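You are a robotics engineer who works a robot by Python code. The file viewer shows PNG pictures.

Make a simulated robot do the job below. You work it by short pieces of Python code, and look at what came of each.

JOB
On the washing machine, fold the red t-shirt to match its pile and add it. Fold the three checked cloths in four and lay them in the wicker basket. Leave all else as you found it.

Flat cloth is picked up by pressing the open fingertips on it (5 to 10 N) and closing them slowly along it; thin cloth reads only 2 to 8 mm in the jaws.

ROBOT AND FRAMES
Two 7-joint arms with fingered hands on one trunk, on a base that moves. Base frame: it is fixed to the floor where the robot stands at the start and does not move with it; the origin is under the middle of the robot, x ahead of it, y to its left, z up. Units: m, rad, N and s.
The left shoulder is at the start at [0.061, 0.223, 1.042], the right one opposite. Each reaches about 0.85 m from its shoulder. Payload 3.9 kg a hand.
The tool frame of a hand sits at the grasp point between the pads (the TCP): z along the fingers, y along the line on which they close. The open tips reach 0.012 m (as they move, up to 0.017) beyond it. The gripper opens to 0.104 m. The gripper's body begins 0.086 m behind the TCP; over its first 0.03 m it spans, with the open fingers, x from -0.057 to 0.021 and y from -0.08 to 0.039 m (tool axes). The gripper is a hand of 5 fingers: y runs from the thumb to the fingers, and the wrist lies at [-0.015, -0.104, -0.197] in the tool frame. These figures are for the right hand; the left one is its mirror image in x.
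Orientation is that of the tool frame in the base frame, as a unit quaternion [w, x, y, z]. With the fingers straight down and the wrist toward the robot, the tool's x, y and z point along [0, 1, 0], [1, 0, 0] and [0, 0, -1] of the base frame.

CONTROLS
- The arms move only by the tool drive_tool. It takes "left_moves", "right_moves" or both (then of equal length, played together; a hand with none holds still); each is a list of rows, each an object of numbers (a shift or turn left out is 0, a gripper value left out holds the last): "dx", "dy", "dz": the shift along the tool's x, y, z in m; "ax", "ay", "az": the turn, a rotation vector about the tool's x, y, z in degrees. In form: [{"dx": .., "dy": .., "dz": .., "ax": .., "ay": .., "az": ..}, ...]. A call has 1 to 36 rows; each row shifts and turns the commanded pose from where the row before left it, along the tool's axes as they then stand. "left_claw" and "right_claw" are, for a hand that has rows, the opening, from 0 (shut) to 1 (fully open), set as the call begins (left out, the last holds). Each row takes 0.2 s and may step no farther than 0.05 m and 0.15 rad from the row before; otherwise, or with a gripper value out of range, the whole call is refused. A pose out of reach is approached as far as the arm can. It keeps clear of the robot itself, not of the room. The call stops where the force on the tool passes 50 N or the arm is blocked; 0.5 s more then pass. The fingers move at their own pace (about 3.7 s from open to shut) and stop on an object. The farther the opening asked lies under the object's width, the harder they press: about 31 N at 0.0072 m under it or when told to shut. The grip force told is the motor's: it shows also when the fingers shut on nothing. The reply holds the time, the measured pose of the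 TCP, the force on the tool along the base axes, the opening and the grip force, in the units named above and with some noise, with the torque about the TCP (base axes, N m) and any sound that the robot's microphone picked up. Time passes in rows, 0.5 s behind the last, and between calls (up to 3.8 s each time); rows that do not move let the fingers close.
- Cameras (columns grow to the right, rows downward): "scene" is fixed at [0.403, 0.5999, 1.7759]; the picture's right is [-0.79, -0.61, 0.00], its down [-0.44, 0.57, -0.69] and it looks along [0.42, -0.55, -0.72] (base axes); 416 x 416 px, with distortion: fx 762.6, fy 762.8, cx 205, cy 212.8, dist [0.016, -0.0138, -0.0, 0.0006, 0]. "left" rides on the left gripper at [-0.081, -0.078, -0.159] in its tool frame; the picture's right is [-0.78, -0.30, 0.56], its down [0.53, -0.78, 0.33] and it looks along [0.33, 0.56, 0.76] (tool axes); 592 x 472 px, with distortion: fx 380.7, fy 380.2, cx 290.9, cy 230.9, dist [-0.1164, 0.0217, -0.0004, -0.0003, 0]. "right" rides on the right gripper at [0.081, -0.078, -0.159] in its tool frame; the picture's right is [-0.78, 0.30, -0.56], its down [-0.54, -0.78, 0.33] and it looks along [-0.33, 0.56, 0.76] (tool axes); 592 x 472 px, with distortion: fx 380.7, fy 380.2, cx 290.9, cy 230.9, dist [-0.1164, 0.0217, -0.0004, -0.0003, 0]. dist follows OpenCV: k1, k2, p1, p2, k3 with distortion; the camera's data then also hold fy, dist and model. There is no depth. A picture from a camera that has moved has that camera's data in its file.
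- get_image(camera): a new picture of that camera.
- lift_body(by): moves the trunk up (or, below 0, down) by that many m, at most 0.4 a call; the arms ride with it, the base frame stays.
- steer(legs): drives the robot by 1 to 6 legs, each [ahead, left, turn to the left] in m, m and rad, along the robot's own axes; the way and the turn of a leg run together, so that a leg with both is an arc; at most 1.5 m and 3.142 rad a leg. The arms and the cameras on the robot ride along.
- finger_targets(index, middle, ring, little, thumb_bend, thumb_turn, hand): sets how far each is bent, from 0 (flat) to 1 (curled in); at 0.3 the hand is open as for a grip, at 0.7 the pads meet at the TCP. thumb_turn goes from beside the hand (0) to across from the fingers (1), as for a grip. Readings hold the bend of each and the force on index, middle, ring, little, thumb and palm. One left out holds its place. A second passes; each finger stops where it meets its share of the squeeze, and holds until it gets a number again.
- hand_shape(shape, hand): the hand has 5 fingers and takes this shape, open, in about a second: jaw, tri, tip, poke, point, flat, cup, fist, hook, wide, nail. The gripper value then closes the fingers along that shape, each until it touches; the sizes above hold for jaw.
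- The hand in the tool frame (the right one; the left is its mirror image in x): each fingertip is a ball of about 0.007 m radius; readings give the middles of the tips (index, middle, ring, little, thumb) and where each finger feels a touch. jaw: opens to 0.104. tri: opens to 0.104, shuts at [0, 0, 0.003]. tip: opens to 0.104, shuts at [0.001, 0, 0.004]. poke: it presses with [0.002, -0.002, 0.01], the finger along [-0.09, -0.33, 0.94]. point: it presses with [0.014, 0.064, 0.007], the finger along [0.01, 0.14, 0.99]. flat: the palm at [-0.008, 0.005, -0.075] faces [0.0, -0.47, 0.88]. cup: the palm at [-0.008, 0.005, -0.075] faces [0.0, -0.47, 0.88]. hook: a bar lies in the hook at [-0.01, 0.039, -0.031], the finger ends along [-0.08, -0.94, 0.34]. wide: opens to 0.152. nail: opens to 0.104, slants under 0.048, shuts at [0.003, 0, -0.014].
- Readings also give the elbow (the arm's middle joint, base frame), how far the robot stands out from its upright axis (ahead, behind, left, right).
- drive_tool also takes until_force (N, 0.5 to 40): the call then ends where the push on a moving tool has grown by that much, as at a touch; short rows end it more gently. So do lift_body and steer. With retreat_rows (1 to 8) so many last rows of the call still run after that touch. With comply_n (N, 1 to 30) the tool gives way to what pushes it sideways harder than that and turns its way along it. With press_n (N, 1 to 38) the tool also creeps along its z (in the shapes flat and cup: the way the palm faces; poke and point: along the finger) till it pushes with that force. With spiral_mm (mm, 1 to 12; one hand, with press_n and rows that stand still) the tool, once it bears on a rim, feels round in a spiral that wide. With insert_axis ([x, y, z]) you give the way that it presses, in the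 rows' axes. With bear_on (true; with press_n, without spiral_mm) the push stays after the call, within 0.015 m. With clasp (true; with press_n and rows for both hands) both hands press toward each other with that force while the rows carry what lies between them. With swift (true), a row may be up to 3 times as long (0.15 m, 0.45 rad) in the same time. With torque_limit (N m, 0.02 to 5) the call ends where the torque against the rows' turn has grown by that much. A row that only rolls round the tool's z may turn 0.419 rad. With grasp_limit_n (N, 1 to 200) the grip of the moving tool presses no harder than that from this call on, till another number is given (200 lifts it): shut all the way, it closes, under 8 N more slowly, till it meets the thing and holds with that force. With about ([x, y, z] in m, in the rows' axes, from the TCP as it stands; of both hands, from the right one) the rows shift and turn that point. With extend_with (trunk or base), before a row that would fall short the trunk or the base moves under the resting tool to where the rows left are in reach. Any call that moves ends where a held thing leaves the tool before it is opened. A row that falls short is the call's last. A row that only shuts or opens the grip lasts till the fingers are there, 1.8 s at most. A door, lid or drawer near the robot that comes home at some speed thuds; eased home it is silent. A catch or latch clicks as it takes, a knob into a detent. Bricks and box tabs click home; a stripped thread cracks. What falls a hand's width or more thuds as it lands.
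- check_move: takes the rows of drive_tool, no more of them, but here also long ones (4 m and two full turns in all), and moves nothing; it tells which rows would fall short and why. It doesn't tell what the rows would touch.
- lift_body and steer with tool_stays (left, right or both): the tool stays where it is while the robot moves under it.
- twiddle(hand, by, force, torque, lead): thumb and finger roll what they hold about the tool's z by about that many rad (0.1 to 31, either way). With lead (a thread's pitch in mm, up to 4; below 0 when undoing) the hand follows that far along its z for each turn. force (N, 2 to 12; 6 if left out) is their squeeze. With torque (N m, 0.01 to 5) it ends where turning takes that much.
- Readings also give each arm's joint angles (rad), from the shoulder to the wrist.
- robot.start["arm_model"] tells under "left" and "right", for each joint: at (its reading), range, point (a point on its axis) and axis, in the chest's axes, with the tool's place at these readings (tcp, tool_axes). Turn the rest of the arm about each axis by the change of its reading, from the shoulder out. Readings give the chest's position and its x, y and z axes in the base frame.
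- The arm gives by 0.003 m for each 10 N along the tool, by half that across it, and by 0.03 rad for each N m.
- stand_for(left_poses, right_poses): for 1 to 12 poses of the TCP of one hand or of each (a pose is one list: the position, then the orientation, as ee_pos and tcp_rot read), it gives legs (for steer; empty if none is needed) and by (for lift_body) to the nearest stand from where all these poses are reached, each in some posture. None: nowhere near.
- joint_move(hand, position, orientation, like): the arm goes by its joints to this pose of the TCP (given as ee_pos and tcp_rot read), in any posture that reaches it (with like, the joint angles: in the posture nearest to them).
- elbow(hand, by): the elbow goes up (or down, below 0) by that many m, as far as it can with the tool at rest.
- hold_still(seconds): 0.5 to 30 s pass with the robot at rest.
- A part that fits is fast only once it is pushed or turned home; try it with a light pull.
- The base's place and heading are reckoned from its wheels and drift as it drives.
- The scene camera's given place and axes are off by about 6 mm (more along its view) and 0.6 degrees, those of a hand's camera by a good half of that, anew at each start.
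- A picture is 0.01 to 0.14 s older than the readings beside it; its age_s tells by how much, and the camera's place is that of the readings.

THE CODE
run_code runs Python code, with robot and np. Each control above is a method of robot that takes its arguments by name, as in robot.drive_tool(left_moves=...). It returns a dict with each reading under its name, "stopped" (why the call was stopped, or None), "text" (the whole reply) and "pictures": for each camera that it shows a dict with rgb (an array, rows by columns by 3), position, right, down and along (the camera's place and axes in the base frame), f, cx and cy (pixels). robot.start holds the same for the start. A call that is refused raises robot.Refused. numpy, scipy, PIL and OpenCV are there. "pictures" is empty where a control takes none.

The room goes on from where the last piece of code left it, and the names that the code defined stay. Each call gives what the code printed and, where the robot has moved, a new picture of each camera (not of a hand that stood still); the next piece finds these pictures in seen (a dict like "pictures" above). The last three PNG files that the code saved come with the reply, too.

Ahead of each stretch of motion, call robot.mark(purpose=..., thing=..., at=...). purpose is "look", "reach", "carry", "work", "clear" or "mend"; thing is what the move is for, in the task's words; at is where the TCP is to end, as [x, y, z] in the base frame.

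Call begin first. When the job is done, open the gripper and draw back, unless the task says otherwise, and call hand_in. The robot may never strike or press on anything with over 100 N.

Request:
begin()

```text
The code runs in /workdir/runs/start0.
time_s: 0.0
left_ee_pos: [0.528, 0.2364, 1.0133]
left_tcp_rot: [-0.001, 0.706, 0.708, -0.001]
left_wrist_force: [0.0, 0.0, 0.0]
left_wrist_torque: [0.0, 0.0, 0.0]
left_gripper_width: 0.1037
left_grasp_force: 0.1
left_shape: jaw
left_bend: [0.3, 0.3, 0.3, 0.3, 0.3, 0.97]
left_finger forces: [0.1, 0.0, 0.0, 0.1, 0.0, 0.0]
left_fingertips: [[-0.0061, 0.0578, 0.0033], [0.0115, 0.0591, 0.0035], [0.0281, 0.0593, 0.0005], [0.0433, 0.0567, -0.0188], [0.0003, -0.0591, 0.0015]]
left_joint angles: [1.808, 0.911, -1.075, 1.899, 1.244, -1.691, 0.881]
left_elbow: [0.275, 0.471, 1.064]
right_ee_pos: [0.4495, -0.1996, 1.0007]
right_tcp_rot: [-0.001, 0.707, 0.707, -0.001]
right_wrist_force: [0.0, 0.0, 0.0]
right_wrist_torque: [0.0, 0.0, 0.0]
right_gripper_width: 0.1037
right_grasp_force: 0.2
right_shape: jaw
right_bend: [0.3, 0.3, 0.3, 0.3, 0.3, 0.97]
right_finger forces: [0.0, 0.0, 0.0, 0.0, 0.0, 0.0]
right_fingertips: [[0.0058, 0.0582, 0.0034], [-0.0108, 0.059, 0.0043], [-0.0273, 0.0587, 0.0], [-0.0428, 0.0562, -0.0191], [0.0006, -0.0583, 0.0024]]
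right_joint angles: [1.939, 0.969, -1.196, 2.196, 1.36, -1.71, 1.164]
right_elbow: [0.257, -0.482, 1.087]
trunk travel left (down, up): [-0.167, 0.224]
robot x, y, heading: [-0.0002, -0.0005, -0.001]
stands out: [0.6, 0.43, 0.55, 0.55]
chest position: [0.0236, 0.0001, 1.0485]
chest axes: [[0.9837, 0.0, -0.18], [0.0, 1.0, -0.0001], [0.18, 0.0001, 0.9837]]
at 0 s; pictures: scene, right, left
```

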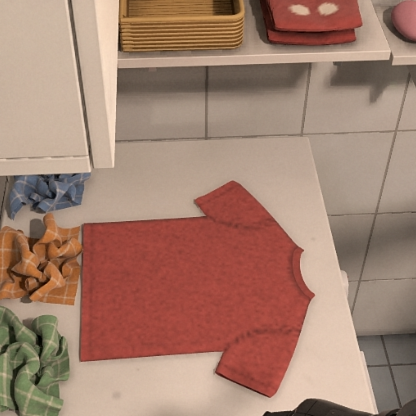

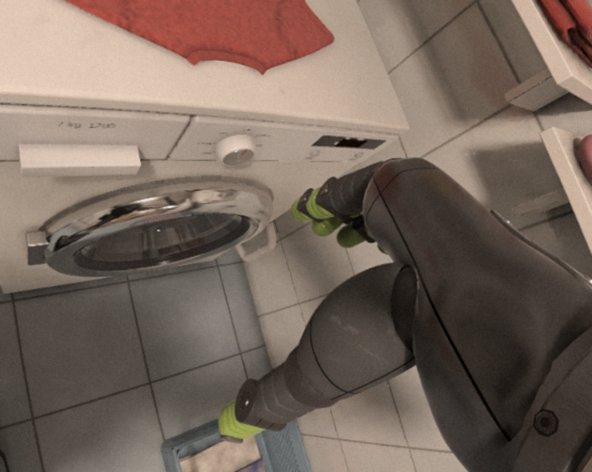

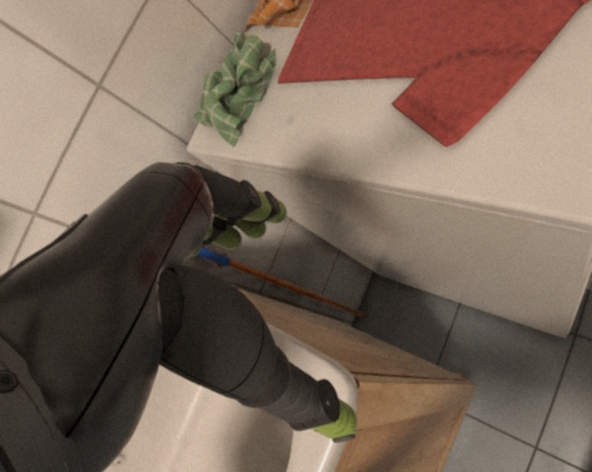

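```python
import cv2, json
from PIL import Image
print(robot.start.keys())
for k,v in robot.start['pictures'].items():
    print(k,{a:(b if a!='rgb' else b.shape) for a,b in v.items()})
print(robot.start['arm_model'])
print([m for m in dir(robot) if not m.startswith('_')])
S=robot.start['pictures']
Image.fromarray(S['scene']['rgb']).resize((1248,1248),Image.BICUBIC).save('s.png')
Image.fromarray(S['left']['rgb']).resize((1184,944),Image.BICUBIC).save('l.png')
Image.fromarray(S['right']['rgb']).resize((1184,944),Image.BICUBIC).save('r.png')
```

```text
dict_keys(['stopped', 'text', 'time_s', 'left_ee_pos', 'left_tcp_rot', 'left_wrist_force', 'left_wrist_torque', 'left_gripper_width', 'left_grasp_force', 'left_shape', 'left_bend', 'left_finger forces', 'left_fingertips', 'left_joint angles', 'left_elbow', 'right_ee_pos', 'right_tcp_rot', 'right_wrist_force', 'right_wrist_torque', 'right_gripper_width', 'right_grasp_force', 'right_shape', 'right_bend', 'right_finger forces', 'right_fingertips', 'right_joint angles', 'right_elbow', 'trunk travel left (down, up)', 'robot x, y, heading', 'stands out', 'chest position', 'chest axes', 'pictures', 'arm_model'])
scene {'position': array([0.403 , 0.5999, 1.7759]), 'right': array([-0.792 , -0.6105,  0.    ]), 'down': array([-0.4406,  0.5716, -0.6922]), 'along': array([ 0.4226, -0.5482, -0.7217]), 'f': 762.6, 'cx': 205.0, 'cy': 212.8, 'fy': 762.8, 'dist': array([ 0.016 , -0.0138, -0.    ,  0.0006,  0.    ]), 'model': 'radial', 'age_s': 0.113, 'rgb': (416, 416, 3)}
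right {'position': array([ 0.3718, -0.1178,  1.1601]), 'right': array([ 0.2982, -0.7758,  0.5561]), 'down': array([-0.7775, -0.5354, -0.33  ]), 'along': array([ 0.5537, -0.3339, -0.7629]), 'f': 380.7, 'cx': 290.9, 'cy': 230.9, 'fy': 380.2, 'dist': array([-0.1164,  0.0217, -0.0004, -0.0003,  0.    ]), 'model': 'radial', 'age_s': 0.092, 'rgb': (472, 592, 3)}
left {'position': array([0.4502, 0.1542, 1.1719]), 'right': array([-0.2957, -0.7769, -0.556 ]), 'down': array([-0.7789,  0.5329, -0.3305]), 'along': array([ 0.553 ,  0.3354, -0.7627]), 'f': 380.7, 'cx': 290.9, 'cy': 230.9, 'fy': 380.2, 'dist': array([-0.1164,  0.0217, -0.0004, -0.0003,  0.    ]), 'model': 'radial', 'age_s': 0.11, 'rgb': (472, 592, 3)}
{'left': {'at': [1.80851, 0.91071, -1.0753, 1.89892, 1.24407, -1.69175, 0.88157], 'range': [[-1.15192, 2.96706], [-0.40143, 2.56563], [-2.56563, 2.56563], [0.03491, 2.51327], [-2.86234, 2.86234], [-2.00713, 2.00713], [-3.00197, 3.00197]], 'point': [[0.038, 0.1535, 0.0004], [0.038, 0.223, 0.0004], [0.0965, 0.3006, 0.0147], [0.2443, 0.471, 0.0606], [0.2922, 0.4084, 0.1203], [0.3622, 0.2511, 0.2326], [0.4026, 0.2511, 0.1954]], 'axis': [[0.0, -1.0, -0.0001], [-0.2373, -0.0001, 0.9714], [-0.5956, -0.79, -0.1455], [0.5736, -0.2915, -0.7655], [-0.3404, 0.7652, -0.5464], [-0.5215, -0.6372, -0.5675], [-0.7356, -0.0012, 0.6774]], 'slides': [False, False, False, False, False, False, False], 'tcp': [0.5004, 0.2363, 0.0574], 'tool_axes': [[-0.0019, 1.0, -0.0003], [0.9837, 0.0019, 0.1798], [0.1798, 0.0001, -0.9837]]}, 'right': {'at': [1.93889, 0.96866, -1.19538, 2.1958, 1.35979, -1.71025, 1.16413], 'range': [[-1.15192, 2.96706], [-0.40143, 2.56563], [-2.56563, 2.56563], [0.03491, 2.51327], [-2.86234, 2.86234], [-2.00713, 2.00713], [-3.00197, 3.00197]], 'point': [[0.038, -0.1536, 0.0004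], [0.038, -0.2231, 0.0004], [0.0899, -0.3041, 0.0205], [0.2226, -0.4826, 0.0798], [0.2538, -0.4017, 0.1274], [0.2873, -0.2147, 0.206], [0.3278, -0.2147, 0.1687]], 'axis': [[0.0, -1.0, -0.0001], [0.3616, 0.0001, -0.9323], [0.5281, -0.8241, 0.2048], [-0.6182, -0.2078, 0.7581], [0.1631, 0.9095, 0.3823], [0.6224, -0.3955, 0.6754], [0.7354, 0.0001, -0.6776]], 'slides': [False, False, False, False, False, False, False], 'tcp': [0.4255, -0.1997, 0.0307], 'tool_axes': [[-0.0001, 1.0, 0.0], [0.9838, 0.0001, 0.1795], [0.1795, 0.0, -0.9838]]}}
['Refused', 'start']
at 0 s; pictures: s.png, l.png, r.png
```

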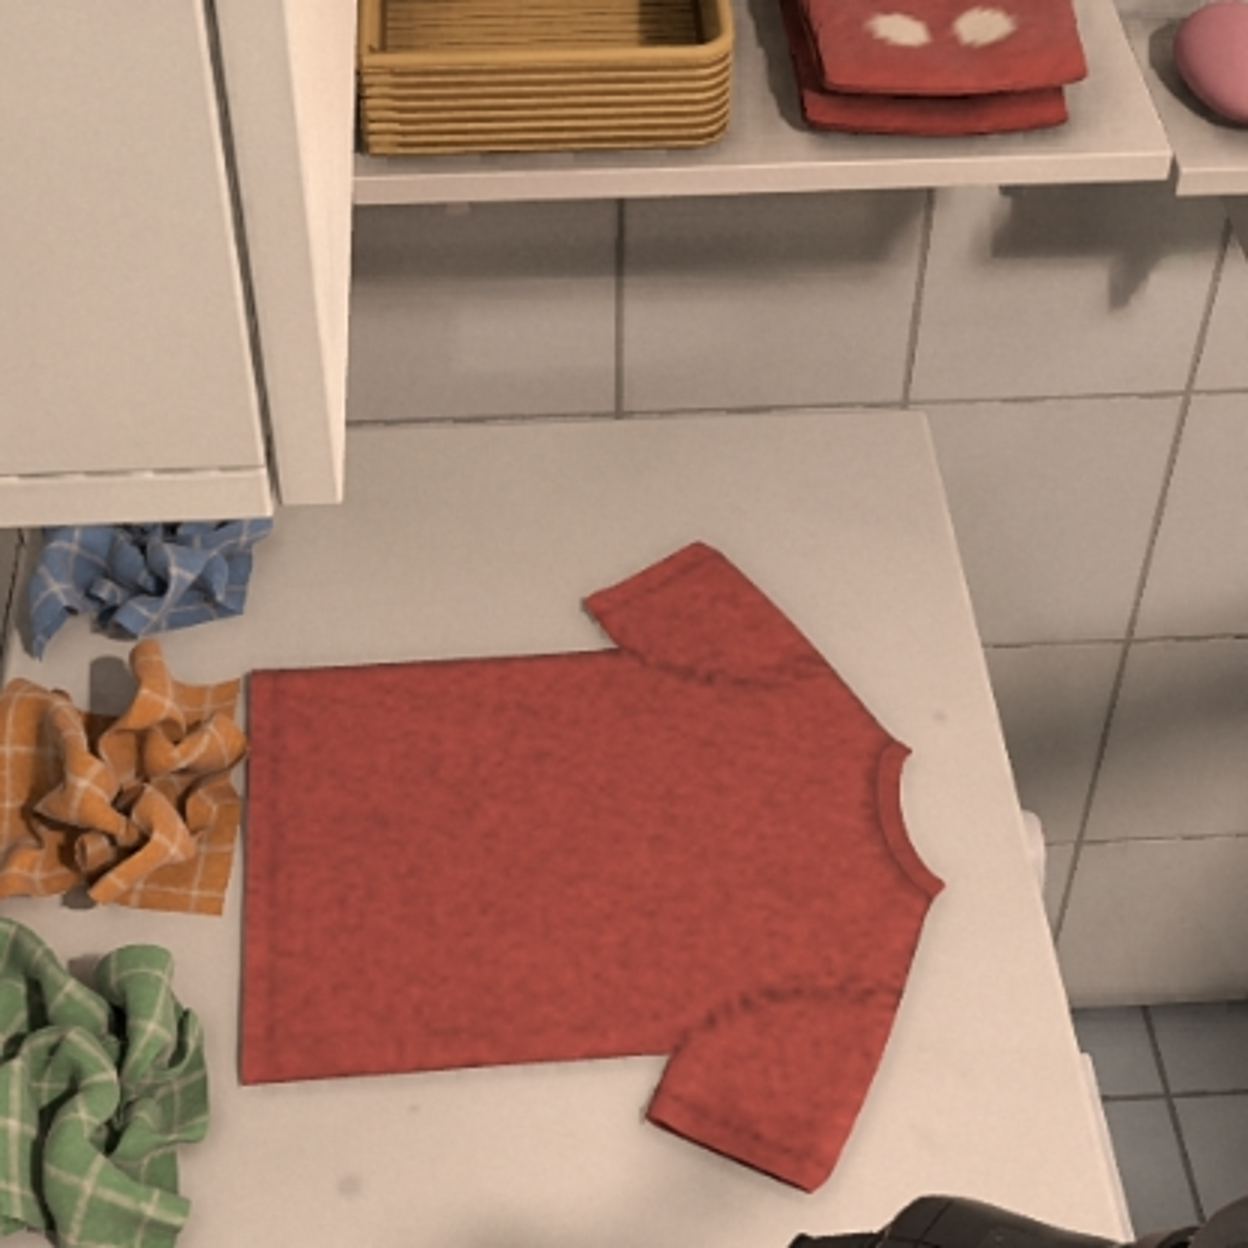

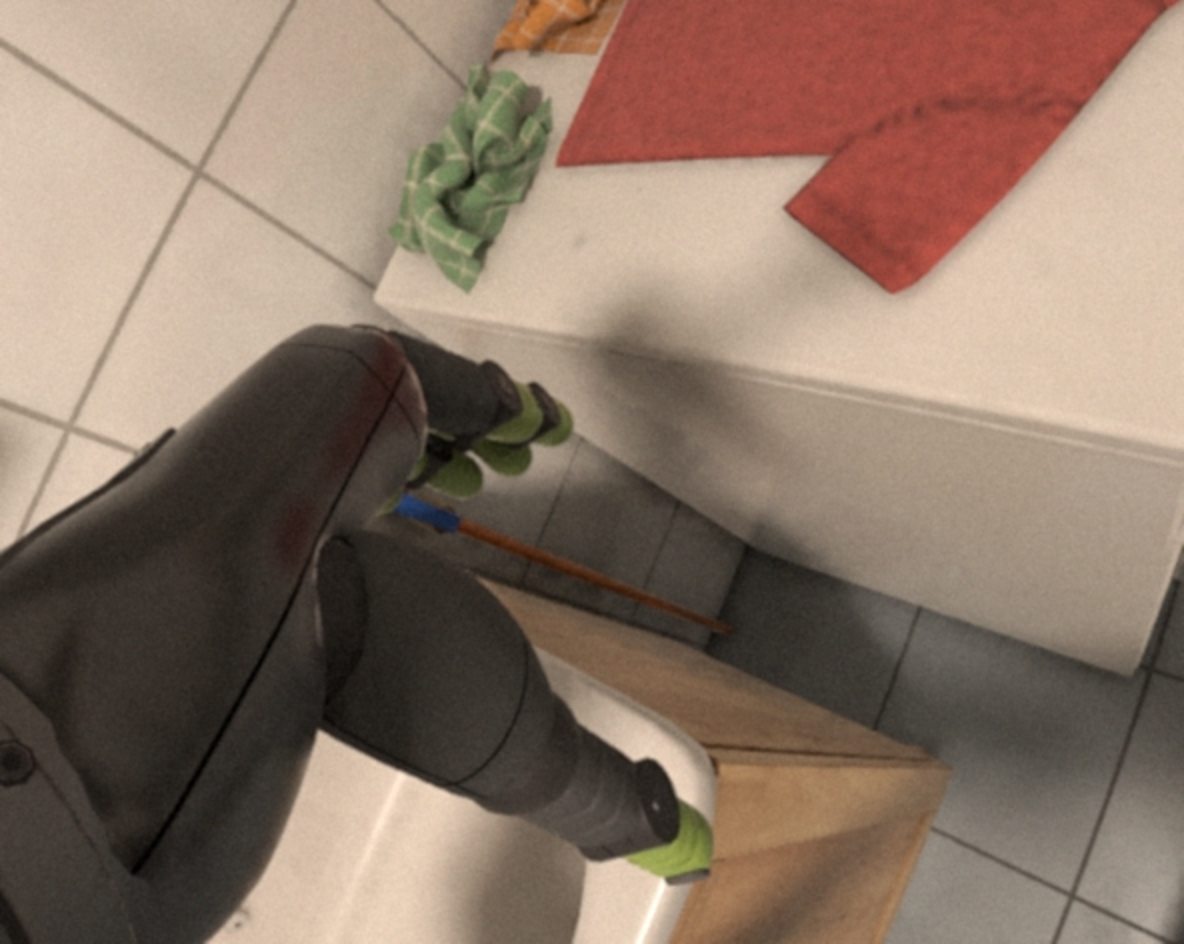

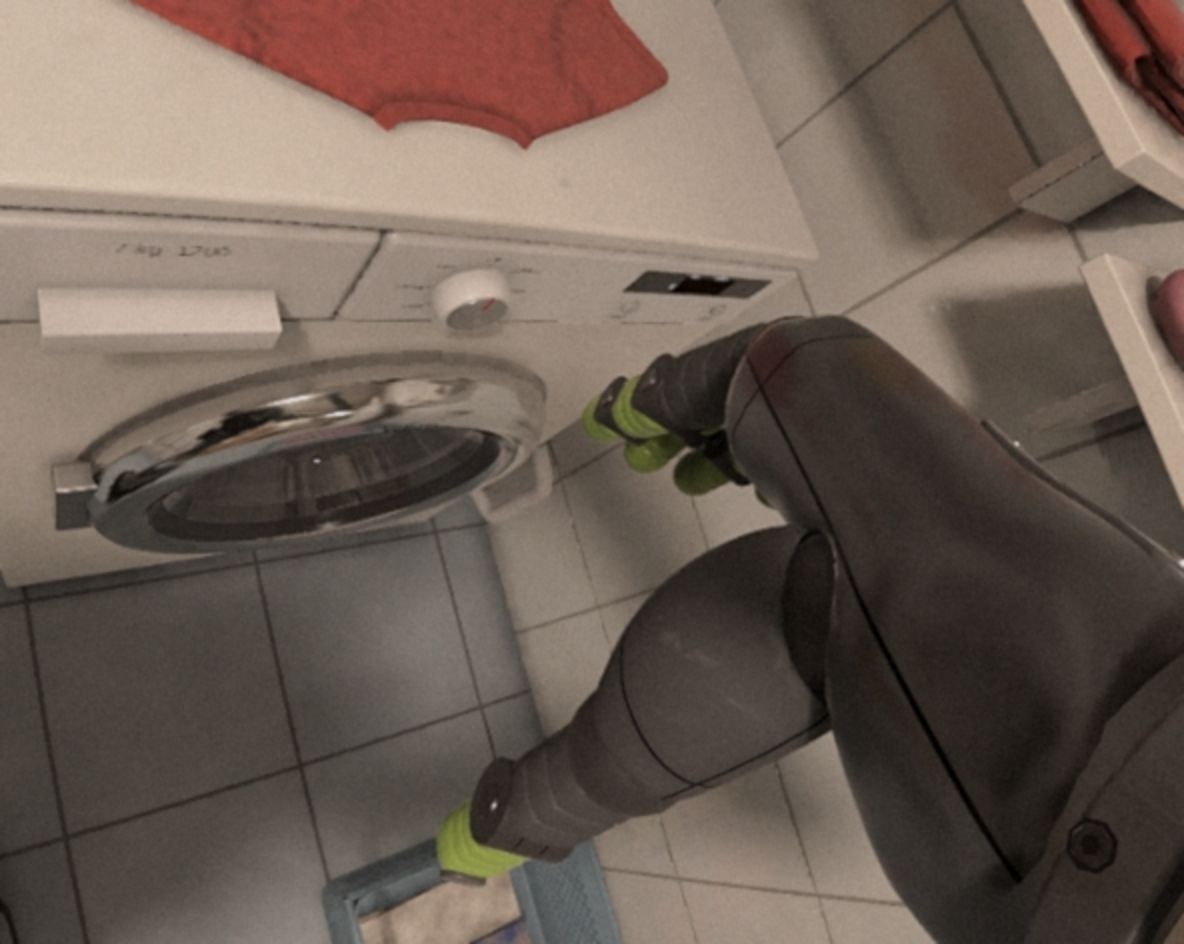

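```python
from scipy.spatial.transform import Rotation as Rot
np.set_printoptions(precision=4,suppress=True,linewidth=160)
def Kof(p): return np.array([[p['f'],0,p['cx']],[0,p.get('fy',p['f']),p['cy']],[0,0,1.]])
def Rof(p): return np.array([p['right'],p['down'],p['along']])
def ray(p,uv):
    u=cv2.undistortPointsIter(np.array([[uv]],float),Kof(p),np.array(p['dist']),None,None,(3,100,1e-9))[0,0]
    d=Rof(p).T@np.array([u[0],u[1],1.]);return d/np.linalg.norm(d)
def onz(p,uv,z):
    d=ray(p,uv);o=np.array(p['position']);return o+d*(z-o[2])/d[2]
def proj(p,X):
    X=np.atleast_2d(np.array(X,float));Xc=(X-np.array(p['position']))@Rof(p).T
    return cv2.projectPoints(Xc,np.zeros(3),np.zeros(3),Kof(p),np.array(p['dist']))[0][:,0]
def tri(*obs):
    A=np.zeros((3,3));b=np.zeros(3)
    for p,uv in obs:
        d=ray(p,uv);M=np.eye(3)-np.outer(d,d);A+=M;b+=M@p['position']
    X=np.linalg.solve(A,b)
    return X,[float(np.round(np.linalg.norm(np.cross(X-p['position'],ray(p,uv))),4)) for p,uv in obs]
sc,L,R=S['scene'],S['left'],S['right']
def s3(u,v): return ((u+.5)/3-.5,(v+.5)/3-.5)
def s2(u,v): return ((u+.5)/2-.5,(v+.5)/2-.5)
print('hem near',tri((sc,s3(242,1084)),(L,s2(557,166))))
print('sleeve near in',tri((sc,s3(646,1118)),(L,s2(785,208))))
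print('sleeve near out',tri((sc,s3(812,1192)),(L,s2(895,293))))
print('armpit',tri((sc,s3(668,1054)),(L,s2(828,156))))
print('neck near',tri((sc,s3(945,885)),(R,s2(388,130))))
print('neck far',tri((sc,s3(912,751)),(R,s2(527,149))))
print('sleeve far',tri((sc,s3(700,542)),(R,s2(668,78))))
print('top corner',tri((sc,s3(925,411)),(R,s2(818,259))))
print('spot',tri((sc,s3(940,716)),(R,s2(565,183))))
print('spot2',tri((sc,s3(349,1185)),(L,s2(580,240))))
print('shelf corner',tri((sc,s3(1171,152)),(R,s2(1143,152))))
print('shelf2 corner',tri((sc,s3(1178,192)),(R,s2(1082,267))))
```

```text
hem near (array([0.9087, 0.2338, 0.849 ]), [0.0007, 0.0007])
sleeve near in (array([0.7463, 0.1317, 0.8495]), [0.0013, 0.0013])
sleeve near out (array([0.6642, 0.1145, 0.8451]), [0.0011, 0.0011])
armpit (array([0.759 , 0.0973, 0.8493]), [0.001, 0.001])
neck near (array([ 0.7091, -0.0716,  0.8477]), [0.0014, 0.0014])
neck far (array([ 0.7724, -0.1402,  0.8468]), [0.0028, 0.0028])
sleeve far (array([ 0.958 , -0.2016,  0.8473]), [0.0028, 0.0028])
top corner (array([ 0.9209, -0.392 ,  0.8395]), [0.0037, 0.0037])
spot (array([ 0.7745, -0.1726,  0.8439]), [0.0021, 0.0021])
spot2 (array([0.8327, 0.2426, 0.8476]), [0.0005, 0.0005])
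shelf corner (array([ 0.7883, -0.3769,  1.0949]), [0.0047, 0.0047])
shelf2 corner (array([ 0.8032, -0.4367,  1.0305]), [0.0049, 0.0049])
at 0 s; pictures: none, as the robot has not moved
```

```python
ZT=0.847
for n,p,uv in [('front edge far',sc,s3(925,411)),('front near',sc,s3(1130,1240)),('right side',sc,s3(350,428)),
               ('left back',L,s2(376,290)),('left front',L,s2(1184,452)),('front R1',R,s2(0,190)),('front R2',R,s2(818,259)),
               ('hem far',sc,s3(252,671)),('hem near',sc,s3(242,1084)),('armpit far',sc,s3(620,649))]:
    print(n,onz(p,uv,ZT))
a=onz(sc,s3(925,411),ZT);b=onz(sc,s3(1130,1240),ZT);print(np.degrees(np.arctan2(*(b-a)[[1,0]])))
a=onz(L,s2(376,290),ZT);b=onz(L,s2(1184,452),ZT);print(np.degrees(np.arctan2(*(a-b)[[1,0]])))
a=onz(sc,s3(925,411),ZT);b=onz(sc,s3(350,428),ZT);print(np.degrees(np.arctan2(*(b-a)[[1,0]])))
```

```text
front edge far [ 0.9149 -0.3788  0.847 ]
front near [0.5364 0.0492 0.847 ]
right side [ 1.1873 -0.1486  0.847 ]
left back [0.9451 0.4137 0.847 ]
left front [0.5324 0.0658 0.847 ]
front R1 [0.5454 0.0308 0.847 ]
front R2 [ 0.9131 -0.3904  0.847 ]
hem far [1.0921 0.0369 0.847 ]
hem near [0.9091 0.2337 0.847 ]
armpit far [ 0.9406 -0.1012  0.847 ]
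131.48953387416432
40.12962163357115
40.19530609077881
at 0 s; pictures: none, as the robot has not moved
```

```python
TH=np.radians(40.5)
U=np.array([np.cos(TH),np.sin(TH),0]);V=np.array([-np.sin(TH),np.cos(TH),0]);Z=np.array([0,0,1.])
O=np.array([0.526,0.060,0])
def W(u,v,z=ZT): return O+u*U+v*V+z*Z
def M(X): X=np.array(X,float)-O; return np.array([X@U,X@V,X[2]])
def plan(p,z=ZT,ur=(-0.1,0.7),vr=(-0.75,0.1),res=0.00075,grid=0.05):
    # picture: up = +u, left = +v
    us=np.arange(ur[1],ur[0],-res);vs=np.arange(vr[1],vr[0],-res)
    uu,vv=np.meshgrid(us,vs,indexing='ij')
    X=O+uu[...,None]*U+vv[...,None]*V+z*Z
    Xc=(X.reshape(-1,3)-p['position'])@Rof(p).T
    x=Xc[:,0]/Xc[:,2];y=Xc[:,1]/Xc[:,2];r2=x*x+y*y;k=p['dist']
    s=1+k[0]*r2+k[1]*r2*r2
    xd=x*s+2*k[2]*x*y+k[3]*(r2+2*x*x);yd=y*s+k[2]*(r2+2*y*y)+2*k[3]*x*y
    mx=p['f']*xd+p['cx'];my=p.get('fy',p['f'])*yd+p['cy']
    bad=(Xc[:,2]<0.02)|(r2>2);mx[bad]=-10
    im=cv2.remap(np.ascontiguousarray(p['rgb']),mx.reshape(uu.shape).astype('f4'),my.reshape(uu.shape).astype('f4'),cv2.INTER_CUBIC)
    if grid:
        ov=im.copy()
        for u in np.arange(np.ceil(ur[0]/grid)*grid,ur[1],grid):
            r=int(round((ur[1]-u)/res));cv2.line(ov,(0,r),(im.shape[1],r),(0,255,255),1)
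        for v in np.arange(np.ceil(vr[0]/grid)*grid,vr[1],grid):
            c=int(round((vr[1]-v)/res));cv2.line(ov,(c,0),(c,im.shape[0]),(0,255,255),1)
        im=cv2.addWeighted(im,0.78,ov,0.22,0)
        for u in np.arange(np.ceil(ur[0]/grid)*grid,ur[1],grid):
            r=int(round((ur[1]-u)/res));cv2.putText(im,'%.2f'%u,(2,r-2),0,0.42,(255,255,0),1)
        for v in np.arange(np.ceil(vr[0]/grid)*grid,vr[1],grid):
            c=int(round((vr[1]-v)/res));cv2.putText(im,'%.2f'%v,(c+2,12),0,0.42,(255,255,0),1)
    return im
def sv(n,im): Image.fromarray(im).save(n)
sv('a.png',plan(sc));sv('b.png',plan(L));sv('c.png',plan(sc,z=1.09,ur=(-0.2,0.6),vr=(-0.85,-0.2)))
print(M([0,0,0]),M(sc['position']),M([0.7883, -0.3769,  1.0949]))
```

```text
[-0.4389  0.296   0.    ] [0.2571 0.4904 1.7759] [-0.0843 -0.5026  1.0949]
at 0 s; pictures: a.png, b.png, c.png
```

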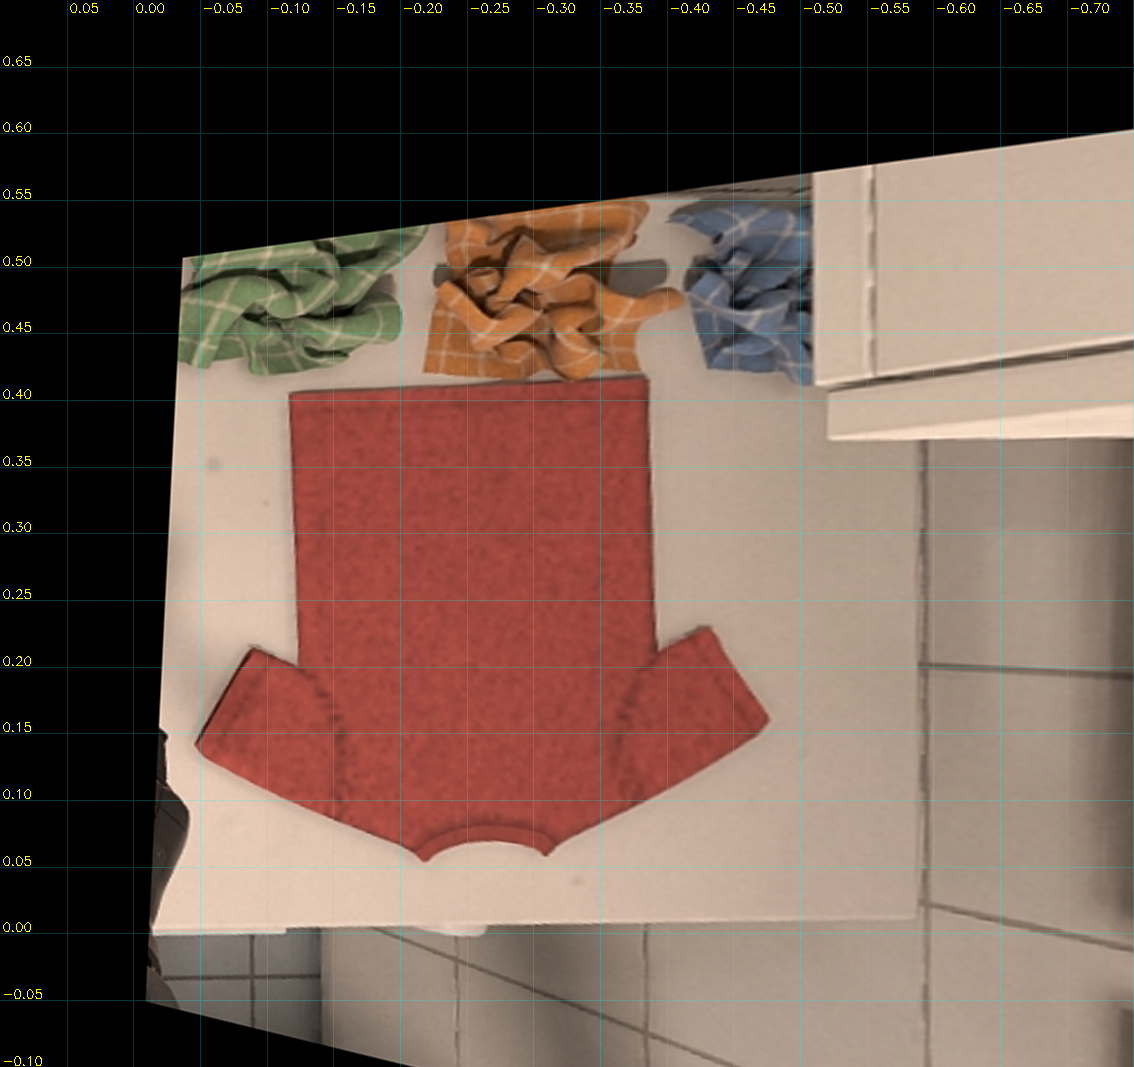

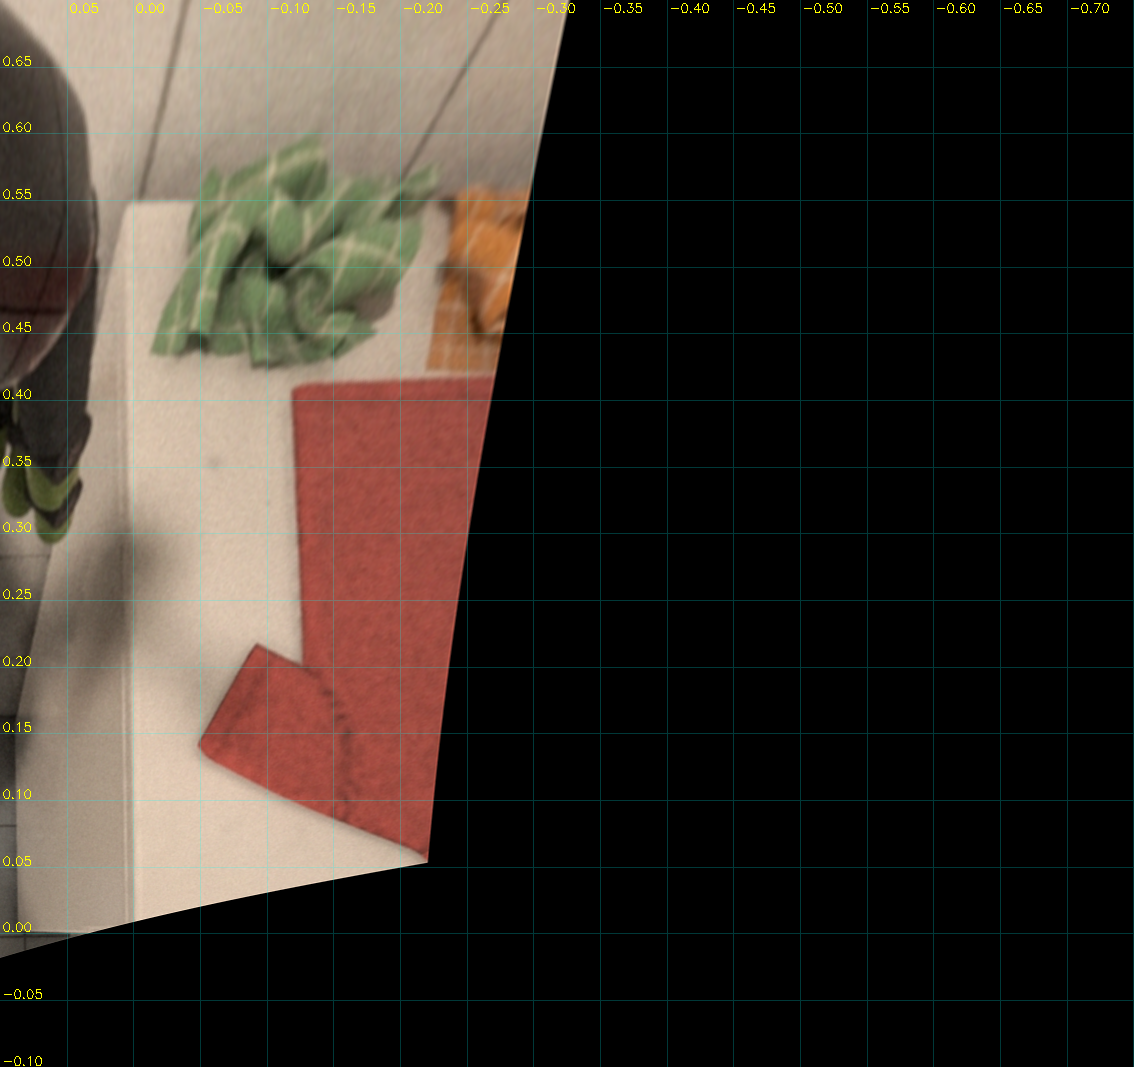

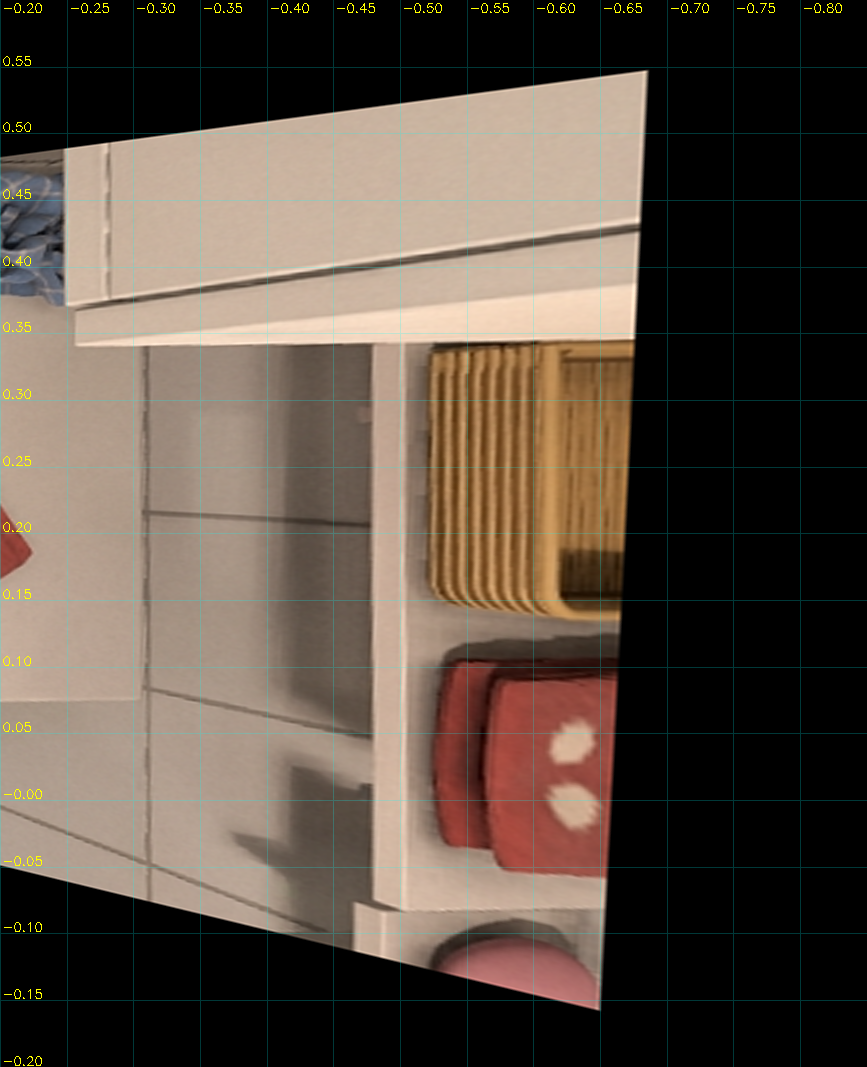

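```python
import time
a=plan(R,z=0,ur=(-1.2,0.8),vr=(-1.2,1.2),res=0.002,grid=0.2)
b=plan(L,z=0,ur=(-1.2,0.8),vr=(-1.2,1.2),res=0.002,grid=0.2)
c=plan(sc,z=0,ur=(-1.2,0.8),vr=(-1.2,1.2),res=0.002,grid=0.2)
sv('a.png',a);sv('b.png',b)
print(M(onz(sc,s3(1100,1006),0)),M(onz(R,s2(490,530),0)),M(onz(R,s2(540,720),0)))
for z in (0.2,0.25,0.3): print(z,M(onz(R,s2(325,885),z)),M(onz(R,s2(520,840),z)))
for z in (0.0,0.75,0.8,0.85): print(z,M(onz(L,s2(950,768),z)),M(onz(L,s2(715,765),z)))
print('shelf', tri((sc,s3(1171,152)),(R,s2(1143,152))),M(tri((sc,s3(1168,178)),(R,s2(1118,168)))[0]))
print('shelf2',M(tri((sc,s3(1178,192)),(R,s2(1082,267)))[0]),M(tri((sc,s3(1182,168)),(R,s2(1107,255)))[0]))
```

```text
[-0.2546 -0.7158  0.    ] [-0.0249 -0.7224  0.    ] [-0.3644 -0.7198  0.    ]
0.2 [-0.4382 -0.266   0.2   ] [-0.4813 -0.5229  0.2   ]
0.25 [-0.4275 -0.254   0.25  ] [-0.4684 -0.4975  0.25  ]
0.3 [-0.4168 -0.242   0.3   ] [-0.4554 -0.4721  0.3   ]
0.0 [0.1665 0.1984 0.    ] [0.4833 0.3513 0.    ]
0.75 [0.0622 0.1488 0.75  ] [0.1762 0.2038 0.75  ]
0.8 [0.0552 0.1455 0.8   ] [0.1558 0.194  0.8   ]
0.85 [0.0483 0.1422 0.85  ] [0.1353 0.1841 0.85  ]
shelf (array([ 0.7883, -0.3769,  1.0949]), [0.0047, 0.0047]) [-0.0852 -0.5006  1.0809]
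shelf2 [-0.1118 -0.5577  1.0305] [-0.1118 -0.5589  1.0457]
at 0 s; pictures: a.png, b.png
```

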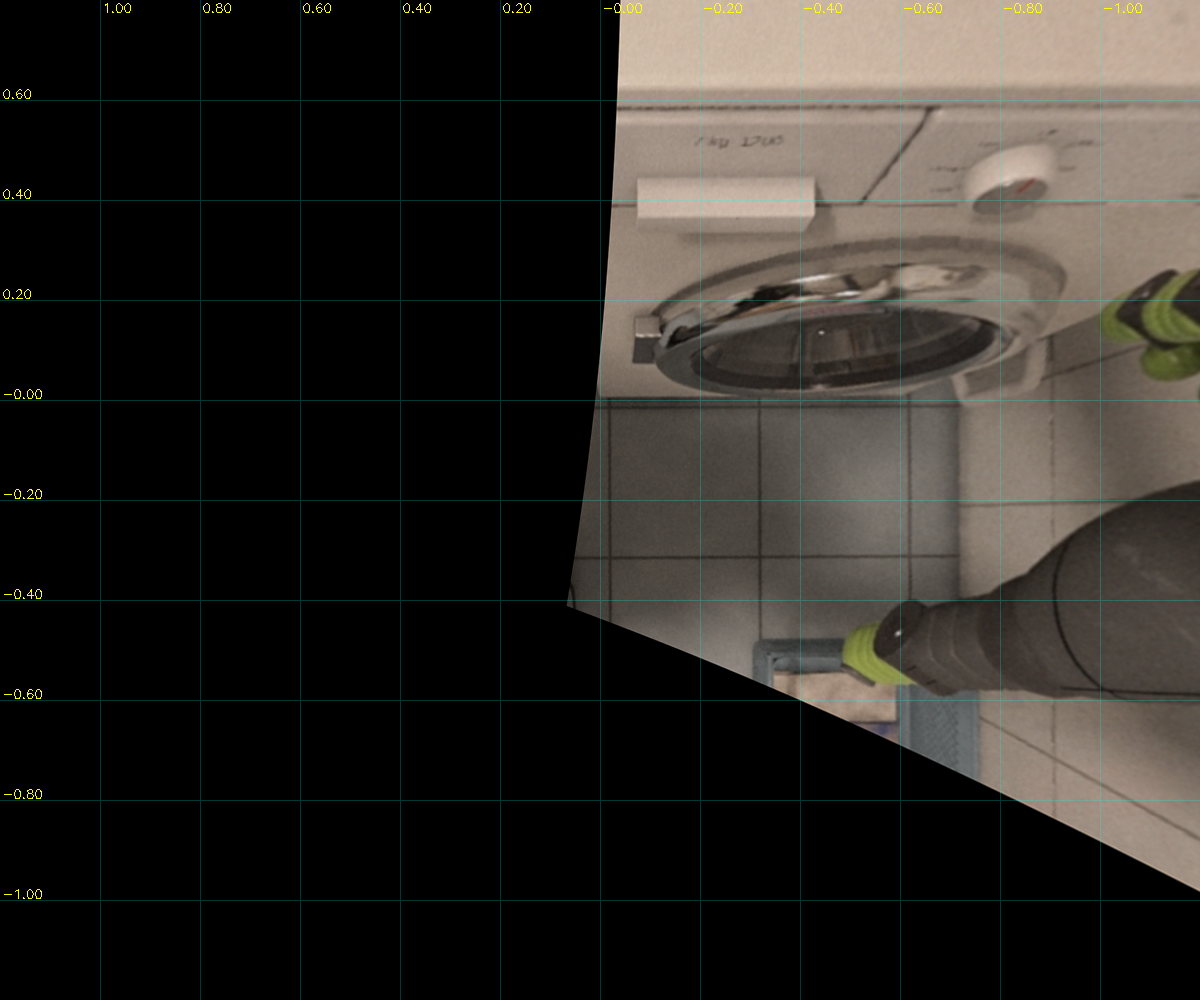

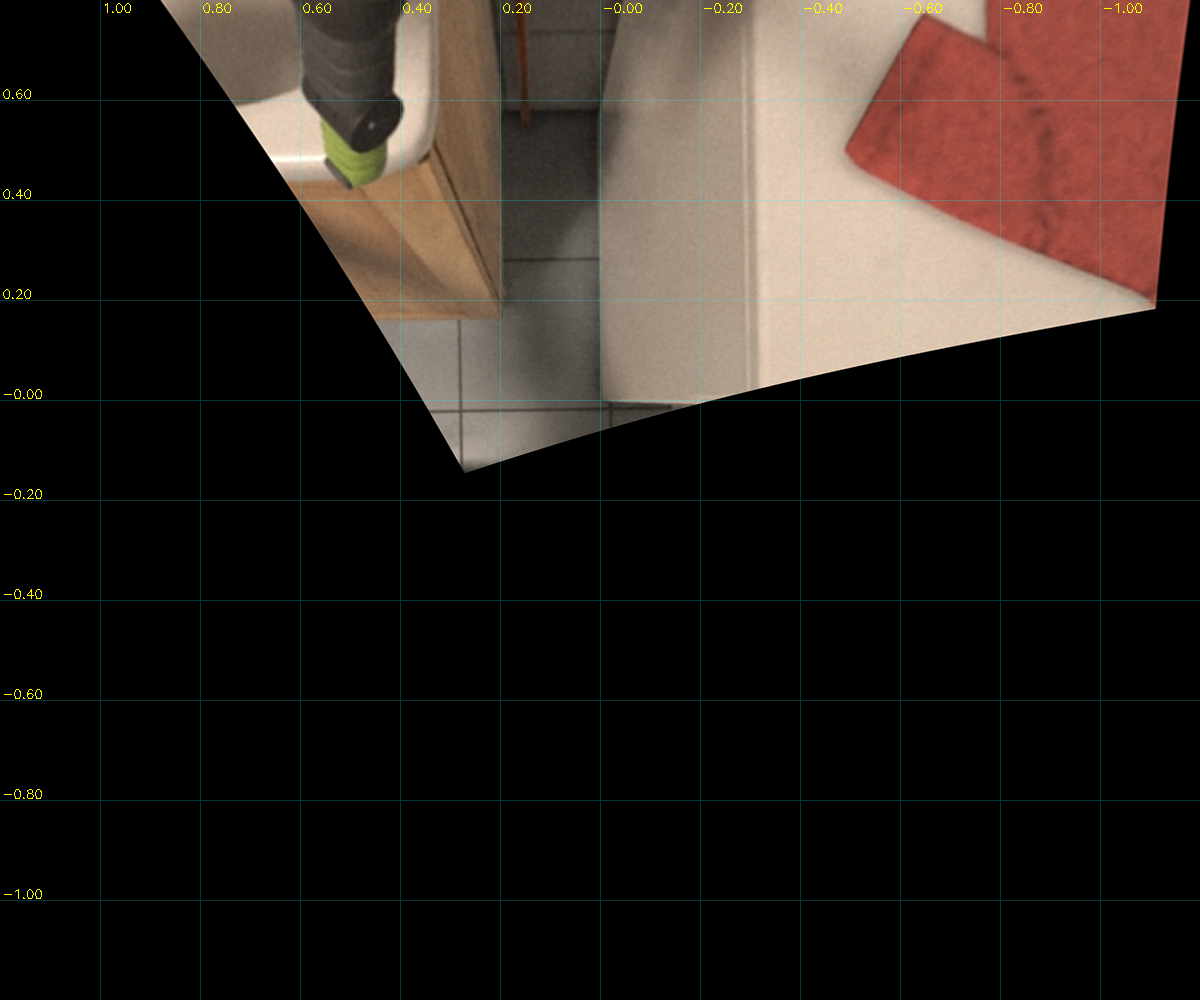

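```python
def ori(yaw,pitch=0,roll=0):
    # yaw: heading of tool y in machine axes (deg); pitch: about tool x; roll: about tool y
    y=np.cos(np.radians(yaw))*U+np.sin(np.radians(yaw))*V; z=-Z; x=np.cross(y,z)
    return np.array([x,y,z]).T@Rot.from_euler('x',pitch,degrees=True).as_matrix()@Rot.from_euler('y',roll,degrees=True).as_matrix()
def q_of(Rm): q=Rot.from_matrix(Rm).as_quat(); return [float(q[3]),float(q[0]),float(q[1]),float(q[2])]
def R_of(q): return Rot.from_quat([q[1],q[2],q[3],q[0]]).as_matrix()
def pose(u,v,z,*o): return [float(a) for a in W(u,v,z)]+q_of(ori(*o))
def stand(l=None,r=None):
    kw={}
    if l: kw['left_poses']=l
    if r: kw['right_poses']=r
    a=robot.stand_for(**kw)
    return a
print(stand([pose(0.4,-0.38,0.86,-40)],[pose(0.17,-0.46,0.86,-20)]))
print(stand(None,[pose(0.45,-0.47,0.86,-20)]))
print(stand([pose(0.45,-0.47,0.86,-40)]))
print(stand([pose(0.5,-0.55,0.86,-40)],[pose(0.5,-0.55,0.86,-20)]))
sv('a.png',cv2.resize(R['rgb'][400:,:100],None,fx=8,fy=8,interpolation=cv2.INTER_CUBIC))
```

```text
{'stopped': None, 'text': 'legs: [[0.3, -0.15, 0.0]]\nby: -0.1', 'legs': [[0.3, -0.15, 0.0]], 'by': -0.1, 'pictures': {}}
{'stopped': None, 'text': 'legs: [[0.3, -0.15, 0.0], [0.0, 0.0, 1.047]]\nby: -0.1', 'legs': [[0.3, -0.15, 0.0], [0.0, 0.0, 1.047]], 'by': -0.1, 'pictures': {}}
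{'stopped': None, 'text': 'legs: [[0.3, -0.15, 0.0], [0.0, 0.0, -1.047]]\nby: 0.0', 'legs': [[0.3, -0.15, 0.0], [0.0, 0.0, -1.047]], 'by': 0.0, 'pictures': {}}
{'stopped': None, 'text': 'legs: None\nby: None', 'legs': None, 'by': None, 'pictures': {}}
at 0 s; pictures: scene, a.png
```

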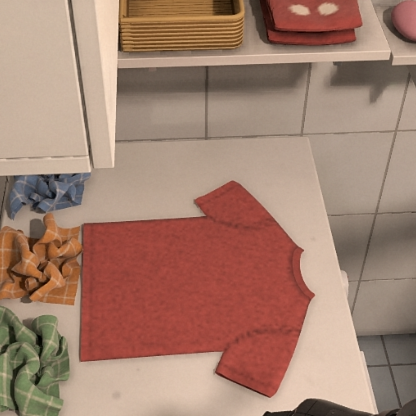

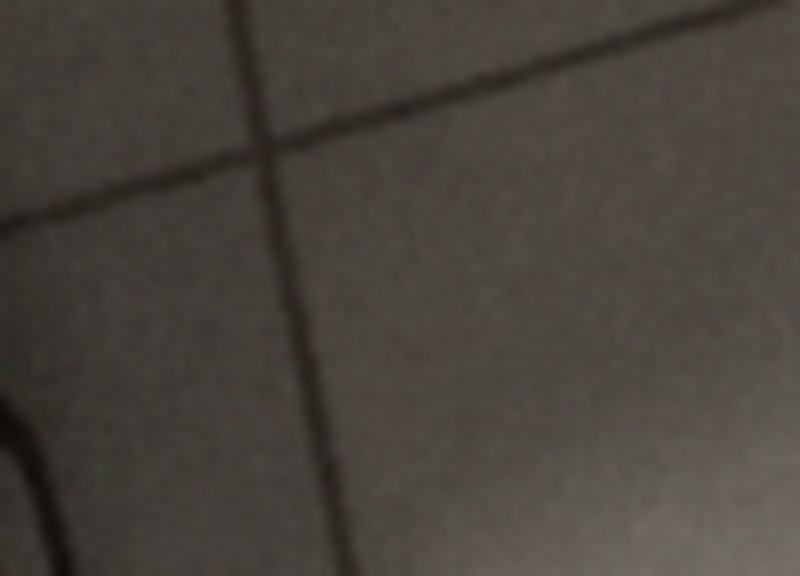

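```python
t0=time.time()
found={}
rng=np.random.default_rng(0)
for i in range(40):
    u=rng.uniform(0.3,0.55);v=rng.uniform(-0.6,-0.3);yaw=rng.uniform(-90,40);z=rng.choice([0.86,1.15])
    h=rng.choice(['l','r'])
    a=stand([pose(u,v,z,yaw)]) if h=='l' else stand(None,[pose(u,v,z,yaw)])
    if a['legs']:
        lg=a['legs'];k=(tuple(np.round(M([lg[0][0],lg[0][1],0])[:2],3)),round(np.degrees(sum(x[2] for x in lg))-40.5),a['by'])
        found.setdefault(k,[]).append((h,round(u,2),round(v,2),z,round(yaw)))
    if time.time()-t0>100: break
for k in sorted(found): print([float(x) for x in k[0]],k[1:],len(found[k]))
print(time.time()-t0,i)
```

```text
[-0.308, -0.013] (-100, -0.1) 1
[-0.308, -0.013] (-100, 0.0) 2
[-0.308, -0.013] (-100, 0.2) 6
[-0.308, -0.013] (-71, -0.1) 1
[-0.308, -0.013] (-71, 0.2) 1
[-0.308, -0.013] (-56, -0.1) 3
[-0.308, -0.013] (19, -0.1) 2
[-0.308, -0.013] (19, 0.0) 1
[-0.308, -0.013] (19, 0.2) 2
[-0.308, -0.013] (50, 0.1) 1
[-0.308, -0.013] (50, 0.2) 6
[-0.268, 0.15] (19, 0.0) 1
[-0.219, 0.207] (19, 0.2) 1
[-0.219, 0.207] (50, 0.2) 2
6.39764666557312 39
at 0 s; pictures: scene
```

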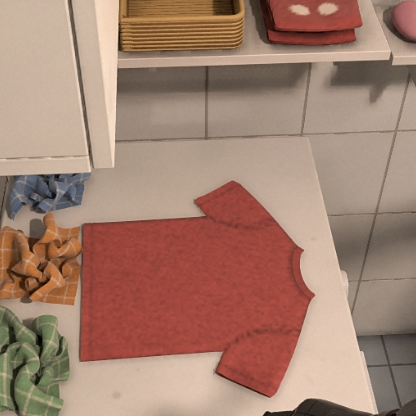

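```python
AM=robot.start['arm_model']
def fk(h,q):
    m=AM[h];Rm=np.eye(3);t=np.zeros(3);pts=[];axs=[]
    for i in range(7):
        p=np.array(m['point'][i]);a=np.array(m['axis'][i]);a=a/np.linalg.norm(a)
        pts.append(Rm@p+t);axs.append(Rm@a)
        Ri=Rot.from_rotvec(a*(q[i]-m['at'][i])).as_matrix()
        t=t+Rm@(p-Ri@p);Rm=Rm@Ri
    T=np.array(m['tool_axes']).T;u_,_,vt=np.linalg.svd(T);T=u_@vt
    return Rm@np.array(m['tcp'])+t,Rm@T,np.array(pts),np.array(axs)
for h in ('left','right'):
    p,Rm,pts,axs=fk(h,AM[h]['at'])
    print(h,((pts-p)@Rm),(axs@Rm)[-2:])
    print(np.linalg.norm(pts[3]-pts[1]),np.linalg.norm(pts[5]-pts[3]))
    p,Rm,pts,axs=fk(h,np.zeros(7));print(pts,axs,p)
print(robot.check_move(right_moves=[{'dy':0.1,'dx':0.1}]))
print(robot.check_move(right_moves=[{'dy':0.4},{'dy':0.1}]))
```

```text
left [[-0.0819 -0.4653 -0.0271]
 [-0.0124 -0.4651 -0.0271]
 [ 0.0651 -0.4049 -0.0306]
 [ 0.2352 -0.2509 -0.0492]
 [ 0.1725 -0.1932 -0.0993]
 [ 0.015  -0.1044 -0.1972]
 [ 0.0149 -0.0714 -0.1533]] [[-0.636  -0.6162  0.4644]
 [ 0.     -0.6018 -0.7986]]
0.32815808690324844 0.30305184374954725
[[ 0.038   0.1535  0.0004]
 [ 0.038   0.223   0.0004]
 [ 0.0382  0.223  -0.0978]
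 [ 0.0586  0.2231 -0.3271]
 [ 0.0387  0.2231 -0.424 ]
 [ 0.039   0.2231 -0.6295]
 [ 0.0392  0.2231 -0.6844]] [[ 0.     -1.     -0.0001]
 [ 1.     -0.      0.0019]
 [-0.0018 -0.0002  1.    ]
 [-0.     -1.     -0.0002]
 [-0.0018 -0.0001  1.    ]
 [-0.0001 -1.     -0.0001]
 [-0.0018 -0.0001  1.    ]] [ 0.0042  0.2082 -0.8499]
right [[ 0.0461 -0.3866 -0.0397]
 [-0.0234 -0.3866 -0.0397]
 [-0.1044 -0.332  -0.0502]
 [-0.2829 -0.1908 -0.0847]
 [-0.202  -0.1516 -0.126 ]
 [-0.015  -0.1045 -0.1973]
 [-0.015  -0.0713 -0.1533]] [[-0.3956  0.7335 -0.5527]
 [ 0.      0.6018  0.7986]]
0.3282099480515482 0.3031219886448358
[[ 0.038  -0.1536  0.0004]
 [ 0.038  -0.2231  0.0004]
 [ 0.0382 -0.2231 -0.0979]
 [ 0.0585 -0.2231 -0.3272]
 [ 0.0387 -0.223  -0.4241]
 [ 0.0391 -0.223  -0.6297]
 [ 0.0392 -0.223  -0.6847]] [[ 0.     -1.     -0.0001]
 [-1.      0.     -0.0019]
 [ 0.002   0.0002 -1.    ]
 [-0.0001 -1.     -0.0002]
 [ 0.002   0.0002 -1.    ]
 [-0.0001 -1.     -0.0002]
 [ 0.002   0.0002 -1.    ]] [ 0.0043 -0.2079 -0.8502]
{'stopped': None, 'text': 'every row is in reach\nright fingertips at the last pose, as now bent (base frame): [[0.606, -0.094, 0.999], [0.607, -0.111, 0.998], [0.607, -0.128, 1.002], [0.605, -0.143, 1.021], [0.489, -0.1, 1.0]]', 'every row is in reach': '', 'right fingertips at the last pose, as now bent (base frame)': [[0.606, -0.094, 0.999], [0.607, -0.111, 0.998], [0.607, -0.128, 1.002], [0.605, -0.143, 1.021], [0.489, -0.1, 1.0]], 'pictures': {}}
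{'stopped': None, 'text': 'right hand would fall short: row 1, 2 (row 1: the arm is stretched; short by 0.072 m and 0.0 rad; no clear posture reaches the last pose from here; it does with the base 0.3 m ahead and 0.0 to the left; with extend_with the robot looks for a place from which the rows are in reach)\nright fingertips at the last pose, as now bent (base frame): [[1.006, -0.194, 0.998], [1.007, -0.211, 0.997], [1.007, -0.228, 1.001], [1.006, -0.243, 1.02], [0.889, -0.2, 0.999]]', 'right hand would fall short': 'row 1, 2 (row 1: the arm is stretched; short by 0.072 m and 0.0 rad; no clear posture reaches the last pose from here; it does with the base 0.3 m ahead and 0.0 to the left; with extend_with the robot looks for a place from which the rows are in reach)', 'right fingertips at the last pose, as now bent (base frame)': [[1.006, -0.194, 0.998], [1.007, -0.211, 0.997], [1.007, -0.228, 1.001], [1.006, -0.243, 1.02], [0.889, -0.2, 0.999]], 'pictures': {}}
at 0 s; pictures: scene
```

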